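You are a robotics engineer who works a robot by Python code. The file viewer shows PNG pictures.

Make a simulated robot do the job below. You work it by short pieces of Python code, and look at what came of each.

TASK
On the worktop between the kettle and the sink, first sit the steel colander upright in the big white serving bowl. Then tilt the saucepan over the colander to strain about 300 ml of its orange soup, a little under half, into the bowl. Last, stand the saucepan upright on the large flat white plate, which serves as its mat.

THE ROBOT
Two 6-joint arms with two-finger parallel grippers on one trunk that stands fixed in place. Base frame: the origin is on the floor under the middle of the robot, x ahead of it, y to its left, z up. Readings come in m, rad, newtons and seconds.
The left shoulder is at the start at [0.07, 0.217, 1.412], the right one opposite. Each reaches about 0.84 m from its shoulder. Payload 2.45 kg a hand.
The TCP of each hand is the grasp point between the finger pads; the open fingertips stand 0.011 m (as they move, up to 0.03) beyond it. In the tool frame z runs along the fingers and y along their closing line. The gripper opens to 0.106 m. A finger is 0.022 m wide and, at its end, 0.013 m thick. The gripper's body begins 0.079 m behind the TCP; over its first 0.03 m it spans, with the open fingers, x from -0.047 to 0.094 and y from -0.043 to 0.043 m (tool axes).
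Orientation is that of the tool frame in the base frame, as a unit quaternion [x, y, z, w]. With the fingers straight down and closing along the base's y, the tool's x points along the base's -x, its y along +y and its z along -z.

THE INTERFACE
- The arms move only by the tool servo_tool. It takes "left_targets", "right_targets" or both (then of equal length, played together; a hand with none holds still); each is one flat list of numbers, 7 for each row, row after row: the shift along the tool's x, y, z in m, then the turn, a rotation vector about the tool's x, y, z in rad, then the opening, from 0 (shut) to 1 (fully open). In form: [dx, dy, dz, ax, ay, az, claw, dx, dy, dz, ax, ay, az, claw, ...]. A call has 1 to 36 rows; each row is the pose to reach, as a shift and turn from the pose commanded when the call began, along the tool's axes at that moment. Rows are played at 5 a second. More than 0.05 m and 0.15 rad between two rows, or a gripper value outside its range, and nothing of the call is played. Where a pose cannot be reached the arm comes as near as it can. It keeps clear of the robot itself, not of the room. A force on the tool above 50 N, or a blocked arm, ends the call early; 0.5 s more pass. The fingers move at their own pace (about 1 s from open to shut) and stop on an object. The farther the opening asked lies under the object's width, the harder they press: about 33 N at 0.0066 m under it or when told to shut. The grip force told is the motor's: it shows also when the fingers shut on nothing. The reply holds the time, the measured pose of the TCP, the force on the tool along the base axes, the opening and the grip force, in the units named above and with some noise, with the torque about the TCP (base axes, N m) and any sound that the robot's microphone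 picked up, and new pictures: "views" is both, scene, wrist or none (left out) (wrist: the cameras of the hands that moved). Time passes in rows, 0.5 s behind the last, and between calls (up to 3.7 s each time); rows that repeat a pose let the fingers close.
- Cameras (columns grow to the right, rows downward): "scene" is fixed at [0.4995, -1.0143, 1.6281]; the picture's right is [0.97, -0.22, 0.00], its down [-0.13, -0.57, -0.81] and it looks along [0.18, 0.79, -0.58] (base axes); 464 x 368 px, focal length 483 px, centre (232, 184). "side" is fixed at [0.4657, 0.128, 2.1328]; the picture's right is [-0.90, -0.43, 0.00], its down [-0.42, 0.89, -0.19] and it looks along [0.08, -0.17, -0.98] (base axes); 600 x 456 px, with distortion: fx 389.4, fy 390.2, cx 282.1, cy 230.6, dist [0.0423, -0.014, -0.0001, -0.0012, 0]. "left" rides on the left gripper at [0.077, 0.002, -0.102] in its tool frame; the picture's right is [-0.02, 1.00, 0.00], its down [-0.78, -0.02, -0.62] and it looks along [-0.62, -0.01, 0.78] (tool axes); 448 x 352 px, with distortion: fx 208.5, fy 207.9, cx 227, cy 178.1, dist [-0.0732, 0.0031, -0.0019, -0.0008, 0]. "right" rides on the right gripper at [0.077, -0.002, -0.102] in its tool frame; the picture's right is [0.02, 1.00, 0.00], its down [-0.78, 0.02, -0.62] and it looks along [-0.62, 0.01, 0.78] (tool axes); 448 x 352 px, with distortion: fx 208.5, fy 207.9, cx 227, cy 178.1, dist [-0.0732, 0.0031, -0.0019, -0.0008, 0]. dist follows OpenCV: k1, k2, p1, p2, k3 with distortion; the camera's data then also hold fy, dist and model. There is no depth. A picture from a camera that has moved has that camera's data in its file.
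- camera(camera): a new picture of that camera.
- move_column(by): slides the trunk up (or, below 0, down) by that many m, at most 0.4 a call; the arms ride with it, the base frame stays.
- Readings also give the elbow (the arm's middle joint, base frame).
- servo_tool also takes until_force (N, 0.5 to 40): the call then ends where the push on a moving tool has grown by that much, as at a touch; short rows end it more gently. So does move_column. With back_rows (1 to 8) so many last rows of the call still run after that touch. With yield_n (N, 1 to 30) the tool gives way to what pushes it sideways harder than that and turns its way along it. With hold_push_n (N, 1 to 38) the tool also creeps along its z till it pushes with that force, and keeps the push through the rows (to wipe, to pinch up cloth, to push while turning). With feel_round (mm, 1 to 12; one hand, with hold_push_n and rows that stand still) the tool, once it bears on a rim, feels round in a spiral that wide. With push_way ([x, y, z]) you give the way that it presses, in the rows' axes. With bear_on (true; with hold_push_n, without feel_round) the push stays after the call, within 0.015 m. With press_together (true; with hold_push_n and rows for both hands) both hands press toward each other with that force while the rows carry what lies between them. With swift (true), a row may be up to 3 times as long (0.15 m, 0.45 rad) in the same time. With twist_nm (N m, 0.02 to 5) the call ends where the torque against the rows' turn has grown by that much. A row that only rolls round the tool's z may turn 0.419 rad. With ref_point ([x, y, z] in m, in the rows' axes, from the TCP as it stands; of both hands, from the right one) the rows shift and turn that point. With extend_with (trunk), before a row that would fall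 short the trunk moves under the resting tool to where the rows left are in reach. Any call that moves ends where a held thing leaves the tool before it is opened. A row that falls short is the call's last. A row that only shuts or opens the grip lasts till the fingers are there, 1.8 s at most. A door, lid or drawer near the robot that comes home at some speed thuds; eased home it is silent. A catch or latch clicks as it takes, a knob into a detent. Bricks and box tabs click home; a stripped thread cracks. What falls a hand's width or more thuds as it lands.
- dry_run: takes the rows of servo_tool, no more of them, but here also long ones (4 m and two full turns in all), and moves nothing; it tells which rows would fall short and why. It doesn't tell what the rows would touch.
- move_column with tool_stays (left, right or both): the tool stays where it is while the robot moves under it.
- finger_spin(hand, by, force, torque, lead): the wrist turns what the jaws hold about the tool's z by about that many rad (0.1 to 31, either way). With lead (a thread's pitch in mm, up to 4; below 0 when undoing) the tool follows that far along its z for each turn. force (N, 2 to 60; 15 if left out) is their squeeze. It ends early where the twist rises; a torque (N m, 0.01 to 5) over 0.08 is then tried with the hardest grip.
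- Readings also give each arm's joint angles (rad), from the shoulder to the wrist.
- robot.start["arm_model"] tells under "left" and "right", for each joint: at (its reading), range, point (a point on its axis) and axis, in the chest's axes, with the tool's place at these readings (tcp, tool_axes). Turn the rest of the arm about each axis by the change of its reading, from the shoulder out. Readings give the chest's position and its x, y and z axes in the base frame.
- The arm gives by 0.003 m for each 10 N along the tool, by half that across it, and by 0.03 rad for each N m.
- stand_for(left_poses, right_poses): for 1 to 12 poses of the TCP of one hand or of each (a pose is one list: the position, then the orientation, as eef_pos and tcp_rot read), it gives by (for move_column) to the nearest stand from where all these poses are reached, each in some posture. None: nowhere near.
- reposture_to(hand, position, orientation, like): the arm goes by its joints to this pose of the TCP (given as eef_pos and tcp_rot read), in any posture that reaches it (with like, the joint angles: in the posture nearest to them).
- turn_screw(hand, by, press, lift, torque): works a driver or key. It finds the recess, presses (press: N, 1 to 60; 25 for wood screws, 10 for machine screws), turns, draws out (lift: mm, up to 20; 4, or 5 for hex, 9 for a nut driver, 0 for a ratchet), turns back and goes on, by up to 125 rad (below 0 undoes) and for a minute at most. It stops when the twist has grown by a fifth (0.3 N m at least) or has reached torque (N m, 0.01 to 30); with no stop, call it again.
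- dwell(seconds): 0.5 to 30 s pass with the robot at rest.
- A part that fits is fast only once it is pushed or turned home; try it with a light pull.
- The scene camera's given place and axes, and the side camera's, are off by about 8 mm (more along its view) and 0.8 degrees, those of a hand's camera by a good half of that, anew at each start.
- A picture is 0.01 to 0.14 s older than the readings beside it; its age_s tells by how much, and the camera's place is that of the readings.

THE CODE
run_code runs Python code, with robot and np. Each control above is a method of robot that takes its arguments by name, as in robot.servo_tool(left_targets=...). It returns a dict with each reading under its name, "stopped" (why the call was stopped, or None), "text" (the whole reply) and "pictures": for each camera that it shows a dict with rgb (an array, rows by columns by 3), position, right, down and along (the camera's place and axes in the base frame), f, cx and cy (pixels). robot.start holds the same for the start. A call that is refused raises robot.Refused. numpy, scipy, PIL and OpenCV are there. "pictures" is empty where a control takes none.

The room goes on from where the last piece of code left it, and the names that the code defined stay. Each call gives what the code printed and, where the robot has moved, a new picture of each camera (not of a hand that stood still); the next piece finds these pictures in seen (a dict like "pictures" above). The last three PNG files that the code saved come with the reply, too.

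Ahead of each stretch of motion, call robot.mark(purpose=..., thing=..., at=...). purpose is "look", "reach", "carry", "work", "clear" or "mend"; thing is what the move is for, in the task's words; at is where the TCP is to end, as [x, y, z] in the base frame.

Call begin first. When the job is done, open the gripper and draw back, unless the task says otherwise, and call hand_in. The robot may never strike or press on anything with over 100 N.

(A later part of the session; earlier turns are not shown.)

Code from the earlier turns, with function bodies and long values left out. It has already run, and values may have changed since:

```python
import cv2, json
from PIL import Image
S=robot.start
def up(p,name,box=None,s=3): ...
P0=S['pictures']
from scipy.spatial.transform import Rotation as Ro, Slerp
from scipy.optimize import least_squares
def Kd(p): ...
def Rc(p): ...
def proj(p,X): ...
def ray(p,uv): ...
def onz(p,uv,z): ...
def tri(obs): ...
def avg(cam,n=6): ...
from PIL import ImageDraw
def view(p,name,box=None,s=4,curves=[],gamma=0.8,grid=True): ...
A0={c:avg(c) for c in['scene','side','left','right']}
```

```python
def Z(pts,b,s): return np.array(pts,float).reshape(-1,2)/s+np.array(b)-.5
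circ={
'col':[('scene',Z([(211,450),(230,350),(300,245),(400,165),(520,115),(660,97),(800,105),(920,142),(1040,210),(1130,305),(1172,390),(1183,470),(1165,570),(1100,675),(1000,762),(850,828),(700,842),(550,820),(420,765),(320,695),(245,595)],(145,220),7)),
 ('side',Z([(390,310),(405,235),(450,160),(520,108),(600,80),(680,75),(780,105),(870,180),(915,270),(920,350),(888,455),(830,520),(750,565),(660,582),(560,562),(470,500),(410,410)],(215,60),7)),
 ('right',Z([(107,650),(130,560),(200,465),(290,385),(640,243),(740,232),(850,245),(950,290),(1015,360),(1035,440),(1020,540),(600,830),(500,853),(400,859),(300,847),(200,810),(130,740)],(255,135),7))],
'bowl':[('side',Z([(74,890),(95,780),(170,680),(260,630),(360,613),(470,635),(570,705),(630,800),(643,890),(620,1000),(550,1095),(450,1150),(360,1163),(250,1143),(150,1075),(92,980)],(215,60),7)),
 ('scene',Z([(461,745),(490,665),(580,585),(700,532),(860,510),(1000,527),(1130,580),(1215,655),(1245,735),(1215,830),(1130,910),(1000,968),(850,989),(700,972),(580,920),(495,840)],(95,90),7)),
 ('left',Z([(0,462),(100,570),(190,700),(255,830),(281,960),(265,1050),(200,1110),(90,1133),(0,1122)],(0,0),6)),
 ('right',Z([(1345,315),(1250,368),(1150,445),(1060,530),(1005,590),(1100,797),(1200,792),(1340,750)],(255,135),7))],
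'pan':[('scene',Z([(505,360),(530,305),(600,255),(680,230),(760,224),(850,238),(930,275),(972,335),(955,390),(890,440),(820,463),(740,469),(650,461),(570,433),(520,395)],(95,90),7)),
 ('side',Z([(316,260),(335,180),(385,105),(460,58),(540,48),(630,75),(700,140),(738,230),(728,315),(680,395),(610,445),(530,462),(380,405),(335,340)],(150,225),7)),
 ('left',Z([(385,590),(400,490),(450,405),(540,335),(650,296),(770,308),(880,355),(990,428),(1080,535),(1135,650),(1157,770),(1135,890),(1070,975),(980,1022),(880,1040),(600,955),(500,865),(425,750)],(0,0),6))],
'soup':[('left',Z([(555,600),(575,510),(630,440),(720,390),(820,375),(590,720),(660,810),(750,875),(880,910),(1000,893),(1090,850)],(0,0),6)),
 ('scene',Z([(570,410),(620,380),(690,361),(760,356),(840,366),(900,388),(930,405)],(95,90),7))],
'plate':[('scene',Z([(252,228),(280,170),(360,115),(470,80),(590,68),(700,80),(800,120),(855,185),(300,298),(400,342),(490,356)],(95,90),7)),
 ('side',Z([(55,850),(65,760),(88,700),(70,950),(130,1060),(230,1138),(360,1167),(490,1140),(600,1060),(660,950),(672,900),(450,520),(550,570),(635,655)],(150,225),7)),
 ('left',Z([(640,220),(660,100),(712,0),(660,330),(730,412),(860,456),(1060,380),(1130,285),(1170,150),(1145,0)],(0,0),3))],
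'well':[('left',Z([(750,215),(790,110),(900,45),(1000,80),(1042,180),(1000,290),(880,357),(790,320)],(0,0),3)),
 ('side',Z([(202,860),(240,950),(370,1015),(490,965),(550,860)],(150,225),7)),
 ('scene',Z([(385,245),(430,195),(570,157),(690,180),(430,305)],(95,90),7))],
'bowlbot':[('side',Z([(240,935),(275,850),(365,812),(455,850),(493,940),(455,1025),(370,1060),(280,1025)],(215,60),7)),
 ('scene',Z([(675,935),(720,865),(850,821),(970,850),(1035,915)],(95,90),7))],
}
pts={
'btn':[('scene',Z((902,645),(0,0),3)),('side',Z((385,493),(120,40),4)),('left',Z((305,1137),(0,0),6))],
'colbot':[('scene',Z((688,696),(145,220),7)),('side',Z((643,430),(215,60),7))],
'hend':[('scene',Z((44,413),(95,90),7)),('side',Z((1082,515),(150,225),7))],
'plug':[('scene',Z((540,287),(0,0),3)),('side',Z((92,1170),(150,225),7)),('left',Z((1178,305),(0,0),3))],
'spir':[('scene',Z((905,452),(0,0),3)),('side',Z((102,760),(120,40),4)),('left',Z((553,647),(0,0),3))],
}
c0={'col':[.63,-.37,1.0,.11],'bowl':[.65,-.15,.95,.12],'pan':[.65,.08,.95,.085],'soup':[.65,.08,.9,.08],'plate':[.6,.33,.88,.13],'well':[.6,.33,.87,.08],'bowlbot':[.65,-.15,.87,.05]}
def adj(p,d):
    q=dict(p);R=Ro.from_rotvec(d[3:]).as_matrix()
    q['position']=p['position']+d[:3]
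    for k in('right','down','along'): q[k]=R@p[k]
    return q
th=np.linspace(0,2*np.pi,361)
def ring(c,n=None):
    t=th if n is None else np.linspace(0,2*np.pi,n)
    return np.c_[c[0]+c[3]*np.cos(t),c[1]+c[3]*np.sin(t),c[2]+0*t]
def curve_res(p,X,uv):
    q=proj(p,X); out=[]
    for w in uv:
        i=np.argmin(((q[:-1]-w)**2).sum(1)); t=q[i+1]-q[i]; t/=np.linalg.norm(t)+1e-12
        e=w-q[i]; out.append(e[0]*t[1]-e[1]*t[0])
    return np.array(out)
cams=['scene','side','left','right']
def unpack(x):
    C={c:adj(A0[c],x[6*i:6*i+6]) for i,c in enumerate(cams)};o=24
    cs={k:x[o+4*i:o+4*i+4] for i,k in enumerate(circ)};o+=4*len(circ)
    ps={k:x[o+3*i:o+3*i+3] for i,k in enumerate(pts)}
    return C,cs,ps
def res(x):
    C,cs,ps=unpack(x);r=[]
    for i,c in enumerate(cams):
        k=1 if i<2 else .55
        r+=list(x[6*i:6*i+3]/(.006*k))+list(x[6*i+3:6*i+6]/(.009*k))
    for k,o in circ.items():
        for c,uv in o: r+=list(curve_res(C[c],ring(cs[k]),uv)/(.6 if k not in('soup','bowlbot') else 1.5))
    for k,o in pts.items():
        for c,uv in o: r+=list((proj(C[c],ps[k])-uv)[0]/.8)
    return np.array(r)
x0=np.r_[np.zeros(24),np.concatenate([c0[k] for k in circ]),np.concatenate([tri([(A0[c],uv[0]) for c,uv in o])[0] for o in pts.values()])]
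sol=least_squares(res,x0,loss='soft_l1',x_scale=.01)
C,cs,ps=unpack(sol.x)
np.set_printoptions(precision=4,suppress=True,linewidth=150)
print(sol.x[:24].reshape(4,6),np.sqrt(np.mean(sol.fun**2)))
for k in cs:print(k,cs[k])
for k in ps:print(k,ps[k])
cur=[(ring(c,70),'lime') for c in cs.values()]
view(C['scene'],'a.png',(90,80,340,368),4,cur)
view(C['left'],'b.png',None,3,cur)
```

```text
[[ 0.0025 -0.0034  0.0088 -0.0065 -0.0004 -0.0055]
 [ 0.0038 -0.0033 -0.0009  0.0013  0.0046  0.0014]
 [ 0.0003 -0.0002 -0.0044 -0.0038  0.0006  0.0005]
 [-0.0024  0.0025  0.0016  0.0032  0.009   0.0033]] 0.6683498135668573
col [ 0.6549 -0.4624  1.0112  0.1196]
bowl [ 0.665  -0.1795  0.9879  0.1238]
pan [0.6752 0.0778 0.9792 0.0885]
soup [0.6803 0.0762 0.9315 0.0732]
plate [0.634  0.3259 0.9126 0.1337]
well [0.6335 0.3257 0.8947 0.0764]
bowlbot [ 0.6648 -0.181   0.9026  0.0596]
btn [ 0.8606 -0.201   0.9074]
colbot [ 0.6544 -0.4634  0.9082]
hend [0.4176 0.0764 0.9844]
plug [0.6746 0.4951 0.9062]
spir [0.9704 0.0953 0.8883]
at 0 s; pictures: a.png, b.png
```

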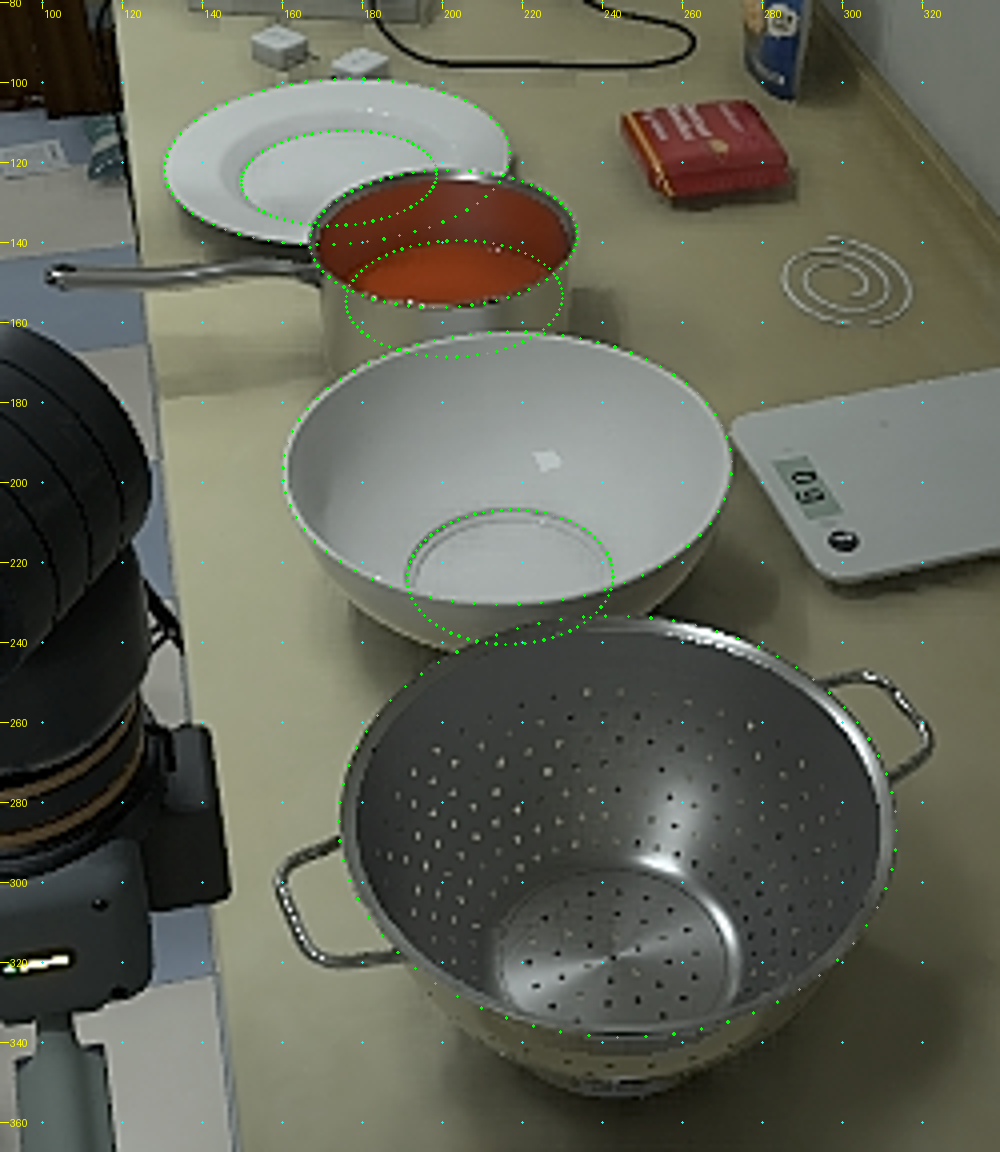

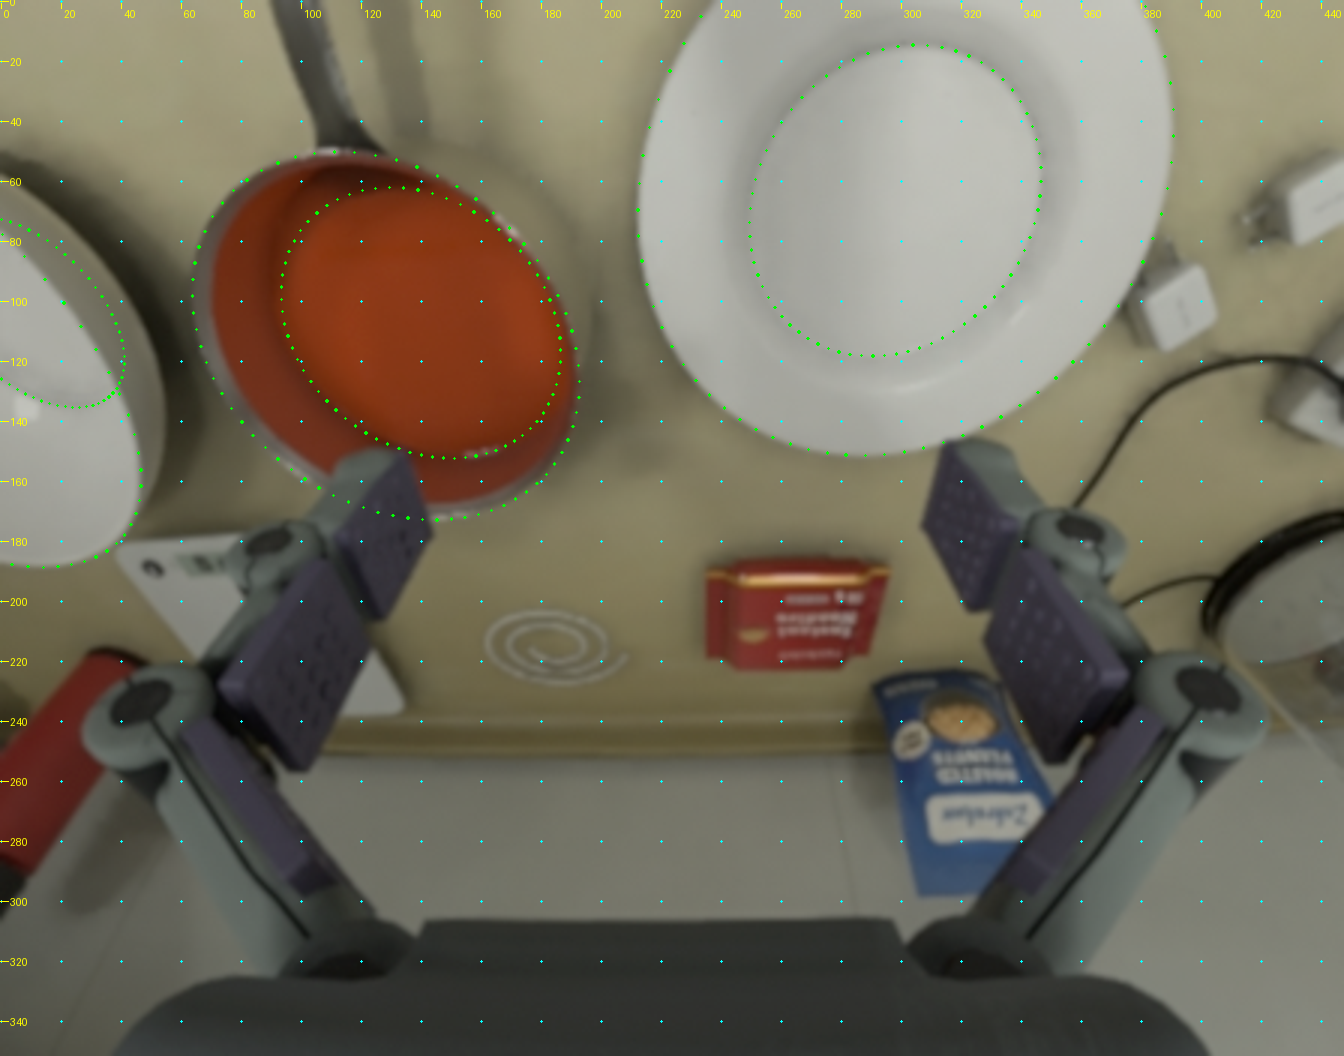

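```python
def pose(r,h): return np.array(r[h+'_eef_pos']),Ro.from_quat(r[h+'_tcp_rot'])
pL,RL=pose(S,'left');pR,RR=pose(S,'right')
def onplane(p,uv,P,n):
    v=ray(p,uv);t=((P-p['position'])@n)/(v@n);return p['position']+v*t[:,None]
for uv,y in [([(950,445),(1015,525),(975,610),(922,525),(1020,550),(1115,685),(1055,760),(985,640)],.053),([(405,450),(335,535),(380,620),(433,535),(330,560),(240,690),(300,770),(368,645)],-.053)]:
    X=onplane(A0['left'],Z(uv,(0,0),3),pL+RL.apply([0,y,0]),RL.apply([0,1,0]))
    print(RL.inv().apply(X-pL))
# handle
top=Z([(60,395),(130,398),(200,397),(270,396),(340,388),(420,383),(490,388),(520,392)],(95,90),7)
bot=Z([(60,433),(130,433),(200,430),(270,428),(340,420),(420,412),(490,420),(520,432)],(95,90),7)
print(onplane(C['scene'],(top+bot)/2,np.array([0,.077,0]),np.array([0,1.,0])),(bot-top)[:,1]*1.2/483)
e1=Z([(745,335),(790,357),(860,390),(930,420),(1000,452),(1060,478)],(150,225),7);e2=Z([(725,372),(772,395),(842,430),(910,465),(980,500),(1042,528)],(150,225),7)
print(onz(C['side'],e1,.978),onz(C['side'],e2,.978))
print(onz(C['left'],Z([(535,0),(570,100),(610,200),(632,260),(648,0),(672,100),(700,200),(730,260)],(0,0),6),.978))
print('edge',onz(C['side'],Z([(975,412),(830,720),(610,1210)],(150,225),7),.889))
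g=[]
for x in np.arange(-.06,.061,.01):
    for z in np.arange(-.2,0.01,.01): g.append(pR+RR.apply([x,0,z]))
g2=[pL+RL.apply([x,0,z]) for x in np.arange(-.06,.101,.02) for z in np.arange(-.2,0.021,.02)]
view(C['scene'],'a.png',(0,220,170,368),7,[(np.array(g),'red')],grid=False,gamma=.6)
view(C['scene'],'b.png',(120,0,220,90),12,[(np.array(g2),'red'),(pL,'lime')],grid=False,gamma=.6)
view(C['side'],'c.png',(380,0,470,90),12,[(pR,'lime')],grid=False,gamma=.6)
```

```text
[[ 0.0158  0.053   0.0047]
 [ 0.0183  0.053  -0.0246]
 [-0.0026  0.053  -0.0226]
 [-0.0063  0.053   0.0075]
 [ 0.0161  0.053  -0.0281]
 [ 0.0177  0.053  -0.0557]
 [-0.001   0.053  -0.0544]
 [-0.004   0.053  -0.0287]]
[[ 0.0184 -0.053   0.0019]
 [ 0.0208 -0.053  -0.0275]
 [ 0.0006 -0.053  -0.0262]
 [-0.0023 -0.053   0.0017]
 [ 0.0187 -0.053  -0.031 ]
 [ 0.0196 -0.053  -0.0563]
 [ 0.0018 -0.053  -0.0563]
 [ 0.0005 -0.053  -0.0319]]
[[0.4232 0.077  0.9828]
 [0.4476 0.077  0.9787]
 [0.4725 0.077  0.976 ]
 [0.4977 0.077  0.9731]
 [0.5234 0.077  0.973 ]
 [0.5529 0.077  0.9717]
 [0.5785 0.077  0.9653]
 [0.5894 0.077  0.9602]] [0.0135 0.0124 0.0117 0.0114 0.0114 0.0103 0.0114 0.0142]
[[0.5767 0.0696 0.978 ]
 [0.5556 0.0698 0.978 ]
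 [0.5229 0.0695 0.978 ]
 [0.491  0.0681 0.978 ]
 [0.4588 0.0674 0.978 ]
 [0.4316 0.0663 0.978 ]] [[0.5775 0.0871 0.978 ]
 [0.5554 0.0873 0.978 ]
 [0.5225 0.0877 0.978 ]
 [0.4905 0.0885 0.978 ]
 [0.458  0.0889 0.978 ]
 [0.4298 0.0881 0.978 ]]
[[0.5371 0.0717 0.978 ]
 [0.5526 0.0731 0.978 ]
 [0.5689 0.0754 0.978 ]
 [0.5791 0.0764 0.978 ]
 [0.539  0.0922 0.978 ]
 [0.5542 0.0922 0.978 ]
 [0.5702 0.0928 0.978 ]
 [0.5804 0.0956 0.978 ]]
edge [[0.4758 0.0517 0.889 ]
 [0.4762 0.201  0.889 ]
 [0.4726 0.4219 0.889 ]]
at 0 s; pictures: a.png, b.png, c.png
```

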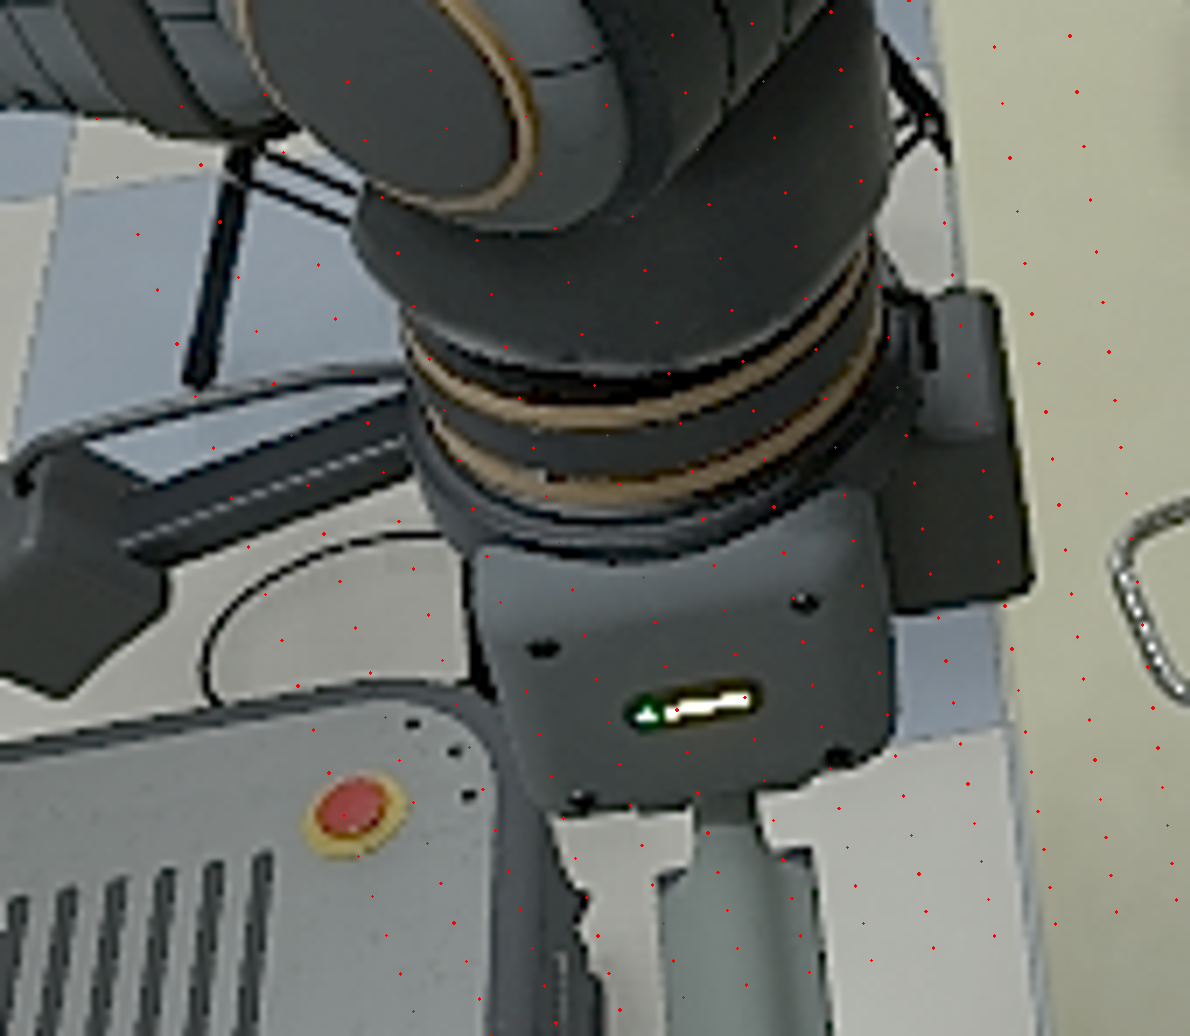

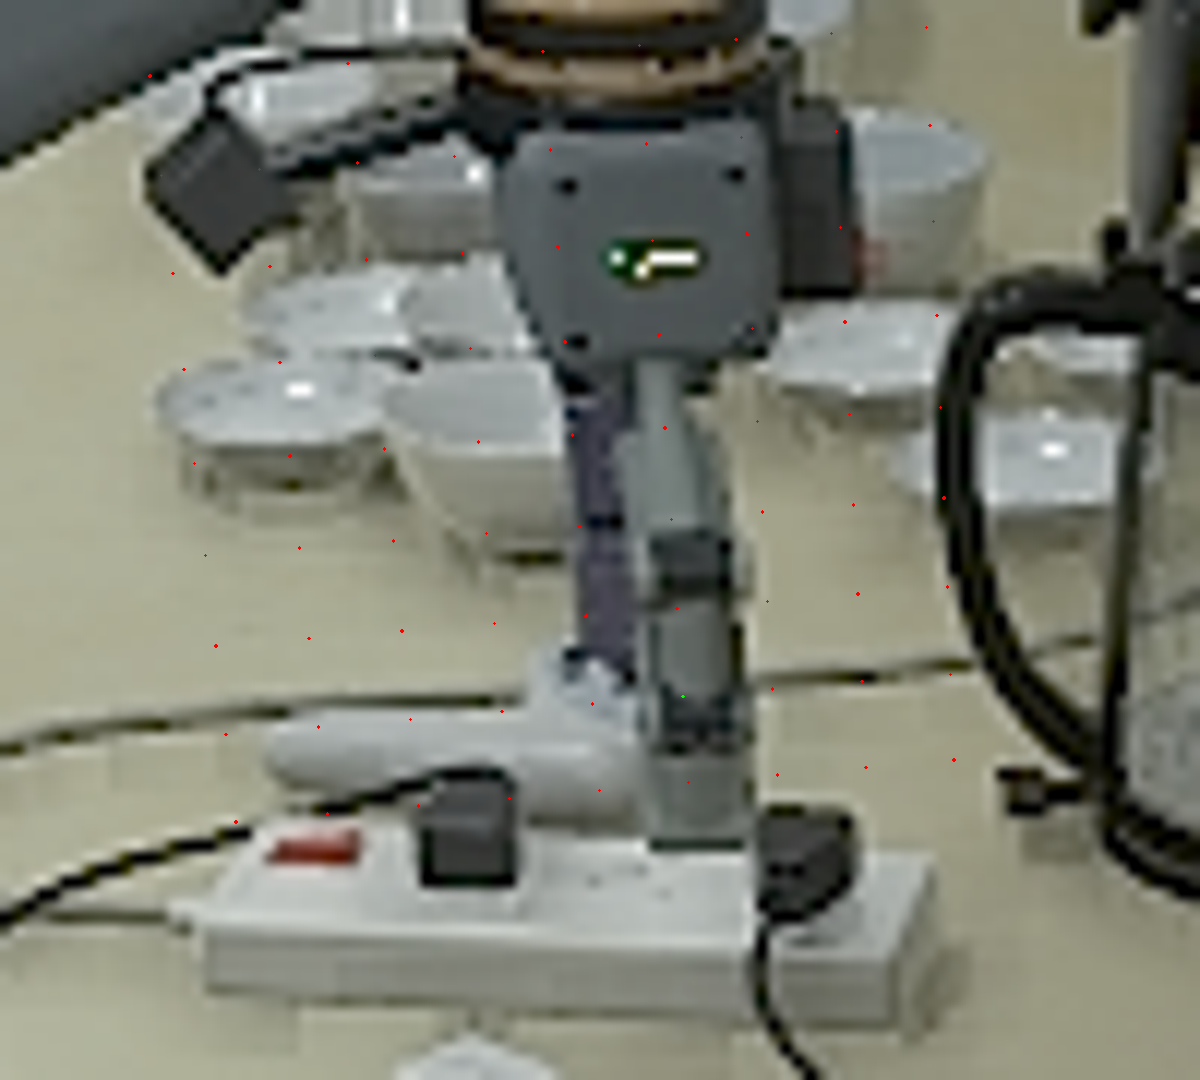

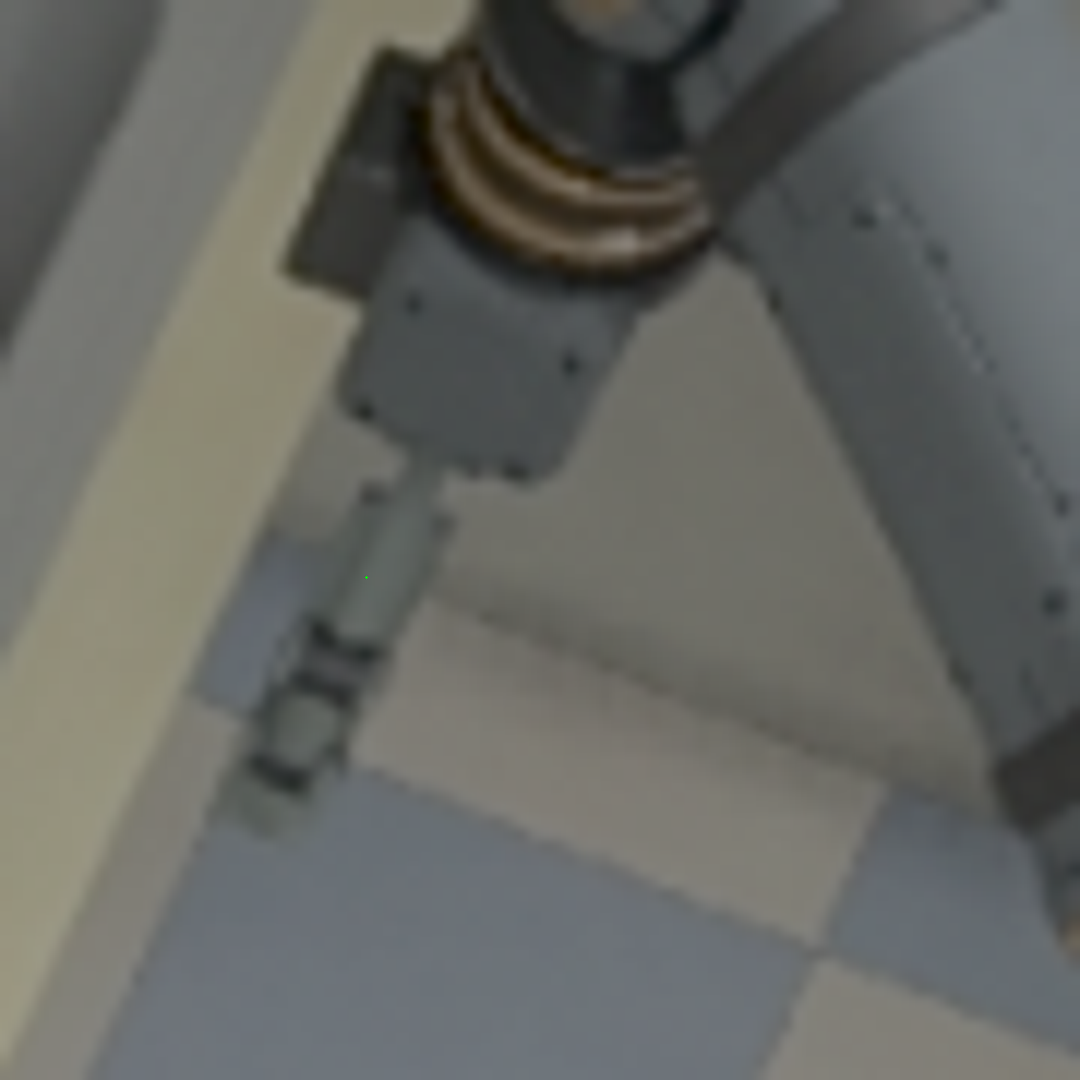

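```python
AM=S['arm_model']
chp=np.array(S['chest position']);chR=np.array(S['chest axes']).T
def fk(h,q,dz=0,full=False):
    m=AM[h];R=np.eye(3);t=np.zeros(3);P=[]
    for i in range(7):
        a=np.array(m['axis'][i]);p=np.array(m['point'][i]);P.append(R@p+t)
        if np.linalg.norm(a)<.5: continue
        Ri=Ro.from_rotvec(a/np.linalg.norm(a)*(q[i]-m['at'][i])).as_matrix()
        t=t+R@(p-Ri@p);R=R@Ri
    pos=chp+[0,0,dz]+chR@(R@np.array(m['tcp'])+t);Rt=chR@R@np.array(m['tool_axes']).T
    if full: return pos,Rt,chp+[0,0,dz]+np.array(P)@chR.T
    return pos,Rt
idx=[0,1,3,4,5,6]
def ik(h,p,R,q0,dz=0):
    def f(x):
        q=np.zeros(7);q[idx]=x;a,B=fk(h,q,dz)
        return np.r_[a-p,.2*(Ro.from_matrix(B)*R.inv()).as_rotvec()]
    s=least_squares(f,np.array(q0)[idx],method='lm');q=np.zeros(7);q[idx]=s.x
    rg=np.array(AM[h]['range'])[idx];mar=np.minimum(s.x-rg[:,0],rg[:,1]-s.x).min()
    return q,np.linalg.norm(s.fun),mar
print(fk('left',S['left_joint angles']),fk('right',S['right_joint angles']))
D=np.deg2rad
def Rz(a): return Ro.from_rotvec([0,0,D(a)])
def Rx(a): return Ro.from_rotvec([D(a),0,0])
def Ry(a): return Ro.from_rotvec([0,D(a),0])
Rdown=Ro.from_quat([0,1,0,0])
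def Rhandle(pitch): # camera on top
    return Ry(-(90-pitch))*Rdown*Rz(180)
panc=np.array([.6752,.0778,.9792])
gp=np.array([.548,.078,.972]);gR=Rhandle(35);print(gR.as_matrix())
for dz in (0,-.1,-.2):
  for q0 in ([.3,-.3,0,1.5,0,-1,3],[.3,-.3,0,1.5,0,-1,-3],[.3,-.3,0,1.5,2.8,.8,0],[.3,-.3,0,1.5,-2.8,.8,0]):
    print(dz,ik('left',gp,gR,q0,dz))
print('right')
for q0 in ([.3,-.3,0,1.5,0,-1,3],[.3,-.3,0,1.5,2.8,.8,0]): print(ik('right',gp,gR,q0))
print('tripod',tri([(C['scene'],(60,160)),(C['side'],(292,455))]),onz(C['side'],[(307,390),(237,400)],0))
```

```text
(array([0.6368, 0.2181, 1.1544]), array([[-1.    , -0.0009,  0.0042],
       [-0.0009,  1.    , -0.0006],
       [-0.0041, -0.0006, -1.    ]])) (array([ 0.4437, -0.6663,  1.1545]), array([[-1.    , -0.0008,  0.0026],
       [-0.0008,  1.    , -0.0005],
       [-0.0026, -0.0005, -1.    ]]))
[[ 0.5736  0.      0.8192]
 [ 0.     -1.     -0.    ]
 [ 0.8192  0.     -0.5736]]
0 (array([-0.1832, -0.4986,  0.    ,  1.681 , -0.4052, -0.5271,  3.0367]), np.float64(5.719114244313759e-16), np.float64(-0.09713810639508619))
0 (array([-0.1832, -0.4986,  0.    ,  1.681 , -0.4052, -0.5271, -3.2465]), np.float64(1.5715074160049358e-16), np.float64(-0.24453598360795725))
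0 (array([-0.1833, -0.4985,  0.    ,  1.6808,  2.7365,  0.5266, -0.1049]), np.float64(2.4848863714374087e-16), np.float64(-0.0971049369058789))
0 (array([-0.1833, -0.4985,  0.    ,  1.6808, -3.5467,  0.5266, -0.1049]), np.float64(4.09984195003294e-16), np.float64(-0.6843950449618541))
-0.1 (array([-0.2113, -0.7547,  0.    ,  1.9572, -0.412 , -0.7282,  2.743 ]), np.float64(3.925820578573475e-16), np.float64(-0.35328258157306297))
-0.1 (array([-0.2113, -0.7547,  0.    ,  1.9572, -0.412 , -0.7282, -3.5402]), np.float64(1.6584182761005822e-16), np.float64(-0.5382118479813434))
-0.1 (array([-0.2114, -0.7548,  0.    ,  1.957 ,  2.7297,  0.7276, -0.3987]), np.float64(4.480733690404435e-16), np.float64(-0.35337060031371365))
-0.1 (array([-0.2114, -0.7548,  0.    ,  1.957 , -3.5535,  0.7276, -0.3987]), np.float64(3.477318046486407e-16), np.float64(-0.6911375774610207))
-0.2 (array([-0.1973, -1.1958,  0.    ,  2.1362, -0.5462, -0.8035,  2.3762]), np.float64(2.2441010907485875e-16), np.float64(-0.7943323762083503))
-0.2 (array([-0.1973, -1.1958,  0.    ,  2.1362, -0.5462, -0.8035, -3.907 ]), np.float64(4.778523678719515e-16), np.float64(-0.9050046664150999))
-0.2 (array([-0.1977, -1.1964,  0.    ,  2.136 ,  2.5955,  0.8027, -0.766 ]), np.float64(6.319589641324382e-16), np.float64(-0.794935328021388))
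-0.2 (array([-0.1977, -1.1964,  0.    ,  2.136 , -3.6876,  0.8027, -0.766 ]), np.float64(6.183878542985845e-16), np.float64(-0.8252994756320415))
right
(array([-0.1137, -0.8101,  0.    ,  1.3207, -1.2861, -0.3681,  3.6629]), np.float64(3.466029388615661e-16), np.float64(-0.6609469618739059))
(array([-0.1136, -0.81  ,  0.    ,  1.3203,  1.8544,  0.3681,  0.5225]), np.float64(4.841445509306011e-16), np.float64(-0.40861339098958255))
tripod (array([0.226 , 0.5558, 0.6708]), [array([-1.7,  0.1]), array([-1.5, -0.7])]) [[0.1643 0.4486 0.    ]
 [0.4676 0.6449 0.    ]]
at 0 s; pictures: none, as the robot has not moved
```

```python
OFF={h:np.array(S[h+'_eef_pos'])-fk(h,S[h+'_joint angles'])[0] for h in('left','right')}
_fk=fk
def fk(h,q,dz=0,full=False):
    o=list(_fk(h,q,dz,full));o[0]=o[0]+OFF[h];return o
for pit in (25,30,33,36,40,50,70,90):
  for gx in (.54,.555):
    gp=np.array([gx,.078,.972]);gR=Rhandle(pit)
    q,e,m=ik('left',gp,gR,[0,-.3,0,1.5,2.8,.8,0],.056)
    print(pit,gx,q,round(m,3),robot.stand_for(left_poses=[list(gp)+list(gR.as_quat())])['text'])
```

```text
25 0.54 [-0.2082 -0.3834  0.      1.4533  2.4105  0.1268  0.3527] 0.018 by: None
25 0.555 [-0.1558 -0.3683  0.      1.408   2.3547  0.141   0.4268] 0.033 by: -0.8
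30 0.54 [-0.2008 -0.4002  0.      1.4988  2.6364  0.2579  0.1095] 0.001 by: None
30 0.555 [-0.1478 -0.3833  0.      1.4527  2.6012  0.2697  0.1654] 0.018 by: -0.8
33 0.54 [-0.1918 -0.4088  0.      1.5204  2.6768  0.3383  0.0599] -0.007 by: None
33 0.555 [-0.1383 -0.3908  0.      1.4736  2.6514  0.3496  0.1076] 0.011 by: -0.8
36 0.54 [-0.1795 -0.4159  0.      1.5377  2.6962  0.4187  0.0325] -0.014 by: None
36 0.555 [-0.1256 -0.3969  0.      1.4901  2.6781  0.4293  0.0745] 0.005 by: None
40 0.54 [-0.158  -0.4229  0.      1.5541  2.7072  0.5249  0.0133] -0.022 by: None
40 0.555 [-0.1036 -0.4028  0.      1.5053  2.6966  0.5347  0.0501] -0.001 by: None
50 0.54 [-0.0815 -0.4265  0.      1.5622  2.7118  0.7833  0.0048] -0.025 by: None
50 0.555 [-0.0261 -0.4043  0.      1.5092  2.7142  0.7901  0.0339] -0.003 by: None
70 0.54 [ 0.1456 -0.3776  0.      1.4363  2.7503  1.2426  0.0521] -0.283 by: None
70 0.555 [ 0.2026 -0.3568  0.      1.3703  2.7674  1.237   0.0735] -0.277 by: None
90 0.54 [ 0.437  -0.2955  0.      1.106   2.8746  1.5605  0.1308] -0.601 by: None
90 0.555 [ 0.5042 -0.2798  0.      1.0099  2.8973  1.5322  0.1474] -0.572 by: None
at 0 s; pictures: scene, side
```

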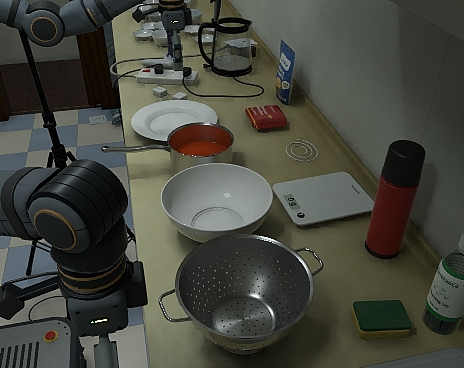

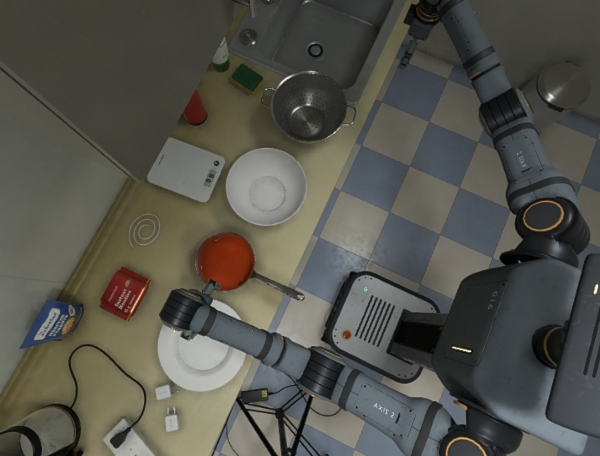

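```python
def gpose(yaw,pit=34,d=.125,c=panc,z=.972):
    p=np.array([c[0],c[1],z])+Rz(yaw).apply([-d,0,0]);return p,Rz(yaw)*Rhandle(pit)
def P7(p,R): return [float(v) for v in list(p)+list(R.as_quat())]
for yaw in (-3,-6,-9,-12,-15,-20,-30):
    gp,gR=gpose(yaw)
    q,e,m=ik('left',gp,gR,[0,-.3,0,1.5,2.8,.8,0],0)
    q2,e,m2=ik('left',gp,gR,[0,-.3,0,1.5,0,-.8,3],0)
    print(yaw,q,round(m,3),q2[4:],fk('left',q,0,True)[2][3],robot.stand_for(left_poses=[P7(gp,gR)])['text'],robot.stand_for(left_poses=[P7(gp,gR*Rz(180))])['text'])
def rel(p0,R0,p,R,g): return [float(v) for v in np.r_[R0.inv().apply(p-p0),(R0.inv()*R).as_rotvec(),g]]
for yaw in (0,-8,-15):
    gp,gR=gpose(yaw)
    print(yaw,robot.dry_run(left_targets=rel(pL,RL,gp,gR*Rz(180),1))['text'])
    for s in (1,-1):
        print(yaw,s,robot.dry_run(left_targets=rel(pL,RL,(gp+pL)/2,Slerp([0,1],Ro.concatenate([RL,gR*Rz(180)]))(.5)*Rz(90*s),1)+rel(pL,RL,gp,gR,1))['text'])
```

```text
-3 [-0.198  -0.4462  0.      1.7172  2.8914  0.5386 -0.2264] -0.045 [-0.2503 -0.5391  2.9153] [0.0457 0.0889 1.1436] by: None by: None
-6 [-0.192  -0.391   0.      1.7319  3.0138  0.572  -0.3101] -0.151 [-0.1279 -0.5725  2.8317] [0.046  0.1039 1.1369] by: None by: None
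-9 [-0.1831 -0.3333  0.      1.7413  3.1268  0.6052 -0.3801] -0.264 [-0.0149 -0.6058  2.7617] [0.0474 0.1199 1.1308] by: None by: None
-12 [-0.1716 -0.2742  0.      1.7454  3.2331  0.6371 -0.4408] -0.371 [ 0.0914 -0.6376  2.7011] [0.0497 0.1367 1.1253] by: None by: None
-15 [-0.1578 -0.2148  0.      1.7442  3.335   0.6669 -0.4958] -0.473 [ 0.1933 -0.6674  2.6462] [0.053  0.1538 1.1209] by: None by: None
-20 [-0.1296 -0.1179  0.      1.7304  3.4986  0.7119 -0.5827] -0.636 [ 0.357  -0.7123  2.5593] [0.0606 0.1823 1.1158] by: 0.0 by: 0.0
-30 [-0.054   0.0529  0.      1.6589  3.8085  0.7947 -0.7679] -0.946 [ 0.6669 -0.795   2.374 ] [0.083  0.233  1.1143] by: 0.0 by: 0.0
0 left hand would fall short: row 1 (row 1: the arm would meet the robot's body; short by 0.141 m and 0.559 rad; no clear posture reaches the last pose from here; it does with the tool turned by [-0.297, 0.0, -0.436] rad about the base axes; with extend_with the robot looks for a place from which the rows are in reach)
0 1 left hand would fall short: row 1, 2 (row 1: the arm would meet the robot's body; short by 0.031 m and 0.401 rad; no clear posture reaches the last pose from here; it does with the tool turned by [-0.297, 0.0, -0.436] rad about the base axes; with extend_with the robot looks for a place from which the rows are in reach)
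0 -1 left hand would fall short: row 1, 2 (row 1: the arm would meet the robot's body; short by 0.012 m and 0.175 rad; no clear posture reaches the last pose from here; it does with the tool turned by [-0.297, 0.0, -0.436] rad about the base axes; with extend_with the robot looks for a place from which the rows are in reach)
-8 left hand would fall short: row 1 (row 1: the arm would meet the robot's body; short by 0.12 m and 0.506 rad; no clear posture reaches the last pose from here; it does with the tool turned by [-0.14, 0.017, -0.209] rad about the base axes; with extend_with the robot looks for a place from which the rows are in reach)
-8 1 left hand would fall short: row 1, 2 (row 1: the arm would meet the robot's body; short by 0.007 m and 0.105 rad; no clear posture reaches the last pose from here; it does with the tool turned by [-0.14, 0.017, -0.209] rad about the base axes; with extend_with the robot looks for a place from which the rows are in reach)
-8 -1 left hand would fall short: row 2 (row 2: the arm would meet the robot's body; short by 0.051 m and 0.716 rad; no clear posture reaches the last pose from here; it does with the tool turned by [-0.14, 0.017, -0.209] rad about the base axes; with extend_with the robot looks for a place from which the rows are in reach)
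-15 left hand would fall short: row 1 (row 1: the arm would meet the robot's body; short by 0.055 m and 0.244 rad; the last pose is in reach with the trunk moved by 0.05 m; with extend_with the robot looks for a place from which the rows are in reach)
-15 1 left hand would fall short: row 2 (row 2: the arm would meet the robot's body; short by 0.003 m and 0.105 rad; the last pose is in reach with the trunk moved by 0.05 m; with extend_with the robot looks for a place from which the rows are in reach)
-15 -1 left hand would fall short: row 2 (row 2: the arm would meet the robot's body; short by 0.01 m and 0.122 rad; the last pose is in reach with the trunk moved by 0.05 m; with extend_with the robot looks for a place from which the rows are in reach)
at 0 s; pictures: scene, side
```

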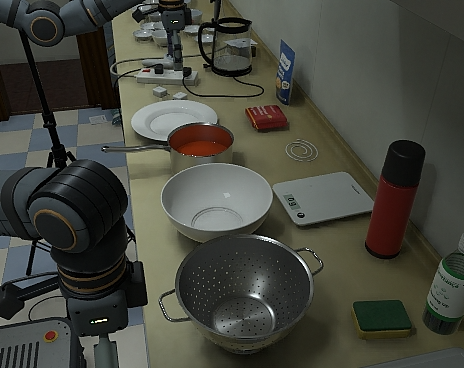

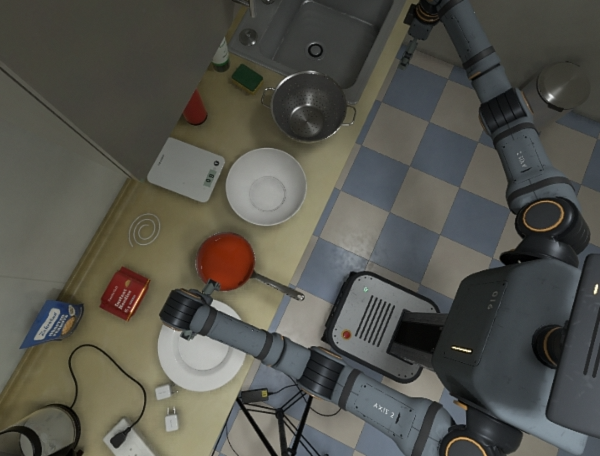

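```python
bowl=cs['bowl'].copy();col=cs['col'].copy();plate=cs['well'].copy()
Gp=np.array([-.125,0,-.007]);GR=Rhandle(34)
def panpour(yaw,az,tilt,lip):
    d=np.array([np.cos(D(az)),np.sin(D(az)),0]);T=Ro.from_rotvec(np.cross([0,0,1],d)*D(tilt))
    return lip-T.apply(d*.0885),T*Rz(yaw)
def tcp_of(c,R): return c+R.apply(Gp),R*GR
for yaw in (-35,-45,-55,-65,-75):
  for psi in (-110,-90,-70,-50,-30,50,90):
    az=yaw+psi;d=np.array([np.cos(D(az)),np.sin(D(az)),0])
    lip=np.array([bowl[0],bowl[1],1.085])-.0*d
    q=np.array([0.2,-.1,0,1.7,.6,-.9,2.4]);o=[];ps_=[]
    for t,lz in((0,.05),(33,0),(52,0)):
        p,R=tcp_of(*panpour(yaw,az,t,lip+[0,0,lz]));q,e,m=ik('left',p,R,q);o.append((round(m,2) if e<1e-3 else -9));ps_.append(P7(p,R))
    print(yaw,psi,np.array(o),q.round(2),fk('left',q,0,True)[2][3].round(2),[robot.stand_for(left_poses=[x])['text'] for x in ps_] if min(o[1:])>-.1 else '')
```

```text
-35 -110 [-0.16 -0.27 -0.3 ] [-0.02 -0.7   0.    1.54  0.6  -0.28  0.98] [0.09 0.03 1.18] 
-35 -90 [-0.16 -0.48 -0.74] [-0.21 -1.14  0.    1.74 -0.24 -0.34  1.2 ] [ 0.07 -0.05  1.29] 
-35 -70 [-0.2  -0.77 -9.  ] [-0.29 -1.57  0.    1.68 -1.44 -0.34  1.91] [ 0.1  -0.08  1.4 ] 
-35 -50 [-0.32 -1.33 -1.19] [-0.11 -1.59  0.    1.56 -1.84 -0.8   2.31] [ 0.1  -0.08  1.42] 
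-35 -30 [-0.54 -0.93 -0.6 ] [ 0.64 -1.    0.    1.32 -1.14 -1.71  2.48] [ 0.19 -0.03  1.3 ] 
-35 50 [-9.   -1.67 -2.14] [-0.74 -2.55  0.    1.53 -1.68 -0.98  2.34] [0.26 0.05 1.57] 
-35 90 [-9.   -1.73 -1.98] [-0.99 -2.38  0.    1.73 -0.57 -1.15  1.51] [0.27 0.01 1.51] 
-45 -110 [ 0.   -0.09 -0.12] [ 0.11 -0.52  0.    1.49  0.69 -0.45  1.07] [0.13 0.07 1.16] 
-45 -90 [ 0.04 -0.23 -0.44] [-0.01 -0.85  0.    1.74 -0.12 -0.61  1.35] [ 0.1  -0.01  1.22] 
-45 -70 [ 0.05 -0.4  -0.89] [-0.09 -1.29  0.    1.79 -0.84 -0.65  1.48] [ 0.09 -0.07  1.33] 
-45 -50 [ 0.02 -0.52 -0.84] [ 0.19 -1.24  0.    1.64 -1.27 -1.08  1.96] [ 0.12 -0.06  1.32] 
-45 -30 [-0.07 -0.52 -0.53] [ 0.65 -0.93  0.    1.38 -1.01 -1.71  2.26] [ 0.2  -0.02  1.29] 
-45 50 [-9.   -2.   -2.29] [-0.86 -2.69  0.    1.39 -1.93 -1.06  2.3 ] [0.29 0.09 1.57] 
-45 90 [-1.   -0.33 -0.12] [ 0.21 -0.53  0.    1.64  0.62 -1.43  2.91] [0.15 0.07 1.17] 
-55 -110 [0.12 0.05 0.03] [ 0.25 -0.37  0.    1.37  0.89 -0.6   1.03] [0.17 0.11 1.15] ['by: -0.2', 'by: -0.5', 'by: -0.6']
-55 -90 [ 0.17 -0.03 -0.19] [ 0.15 -0.6   0.    1.68  0.13 -0.79  1.38] [0.14 0.05 1.17] 
-55 -70 [ 0.2  -0.14 -0.51] [ 0.16 -0.91  0.    1.77 -0.5  -0.98  1.5 ] [ 0.13 -0.02  1.24] 
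-55 -50 [ 0.21 -0.23 -0.6 ] [ 0.35 -1.    0.    1.66 -0.92 -1.27  1.77] [ 0.15 -0.03  1.27] 
-55 -30 [ 0.19 -0.25 -0.43] [ 0.7  -0.83  0.    1.4  -0.84 -1.73  2.08] [ 0.22 -0.    1.28] 
-55 50 [-0.37 -0.1  -0.04] [ 0.87 -0.35  0.    1.17  0.53 -2.01  3.04] [0.3  0.12 1.26] 
-55 90 [-0.52 -0.11  0.05] [ 0.37 -0.36  0.    1.48  0.85 -1.53  2.89] [0.2  0.11 1.16] 
-65 -110 [0.19 0.15 0.14] [ 0.42 -0.26  0.    1.17  1.11 -0.73  0.92] [0.21 0.14 1.16] ['by: -0.1', 'by: -0.3', 'by: -0.4']
-65 -90 [ 0.24  0.11 -0.  ] [ 0.31 -0.41  0.    1.54  0.39 -0.89  1.33] [0.18 0.1  1.16] ['by: -0.1', 'by: -0.3', 'by: -0.4']
-65 -70 [ 0.28  0.04 -0.24] [ 0.33 -0.64  0.    1.7  -0.19 -1.15  1.49] [0.17 0.04 1.2 ] 
-65 -50 [ 0.31 -0.03 -0.38] [ 0.48 -0.78  0.    1.62 -0.61 -1.42  1.66] [0.19 0.01 1.24] 
-65 -30 [ 0.32 -0.06 -0.31] [ 0.77 -0.71  0.    1.37 -0.64 -1.75  1.94] [0.25 0.02 1.27] 
-65 50 [-0.01  0.05  0.01] [ 1.05 -0.28  0.    0.86  0.61 -2.    2.84] [0.33 0.14 1.3 ] ['by: -0.6', 'by: None', 'by: None']
-65 90 [-0.22  0.06  0.16] [ 0.55 -0.24  0.    1.25  1.01 -1.63  2.8 ] [0.24 0.15 1.18] ['by: -0.5', 'by: -0.4', 'by: -0.1']
-75 -110 [-9.  -0.4 -0.5] [ 1.34 -0.18  0.   -0.47  1.99 -0.91 -0.08] [0.36 0.17 1.37] 
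-75 -90 [0.16 0.2  0.13] [ 0.48 -0.27  0.    1.34  0.65 -0.96  1.2 ] [0.23 0.14 1.17] ['by: None', 'by: -0.2', 'by: -0.3']
-75 -70 [ 0.32  0.15 -0.04] [ 0.48 -0.45  0.    1.56  0.09 -1.22  1.43] [0.22 0.09 1.19] ['by: None', 'by: -0.1', 'by: -0.3']
-75 -50 [ 0.35  0.1  -0.19] [ 0.61 -0.6   0.    1.53 -0.32 -1.49  1.59] [0.23 0.05 1.23] 
-75 -30 [ 0.37  0.07 -0.19] [ 0.85 -0.6   0.    1.3  -0.44 -1.76  1.82] [0.27 0.05 1.27] 
-75 50 [ 0.19  0.04 -9.  ] [ 1.42 -0.23  0.    0.19  0.64 -1.83  2.51] [0.36 0.15 1.4 ] 
-75 90 [-0.    0.16  0.23] [ 0.77 -0.17  0.    0.9   1.1  -1.72  2.63] [0.29 0.17 1.22] ['by: -0.4', 'by: -0.2', 'by: -0.1']
at 0 s; pictures: scene, side
```

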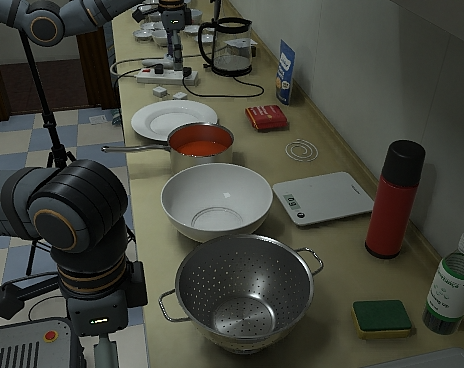

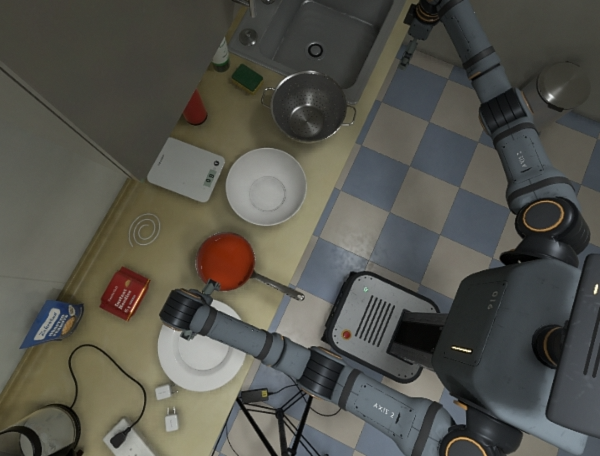

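```python
import time
t0=time.time()
def ok(h,q):
    p,R=fk(h,q);return robot.stand_for(**{h+'_poses':[P7(p,Ro.from_matrix(R))]})['by']==0
for j1 in (-.2,0,.2,.4,.6,.8,1.0,1.2):
    o=[]
    for j4 in (1.0,1.7):
        lo,hi=-.42,0.1
        for i in range(5):
            m=(lo+hi)/2
            if ok('left',[j1,m,0,j4,.6,-1.0,2.0]):hi=m
            else: lo=m
        o.append(round(hi,3))
    print(j1,o)
print(time.time()-t0)
```

```text
-0.2 [-0.16, -0.16]
0 [-0.176, -0.16]
0.2 [-0.16, -0.16]
0.4 [0.1, -0.192]
0.6 [0.1, -0.257]
0.8 [0.1, -0.306]
1.0 [-0.355, -0.355]
1.2 [-0.387, -0.371]
5.595203638076782
at 0 s; pictures: scene, side
```

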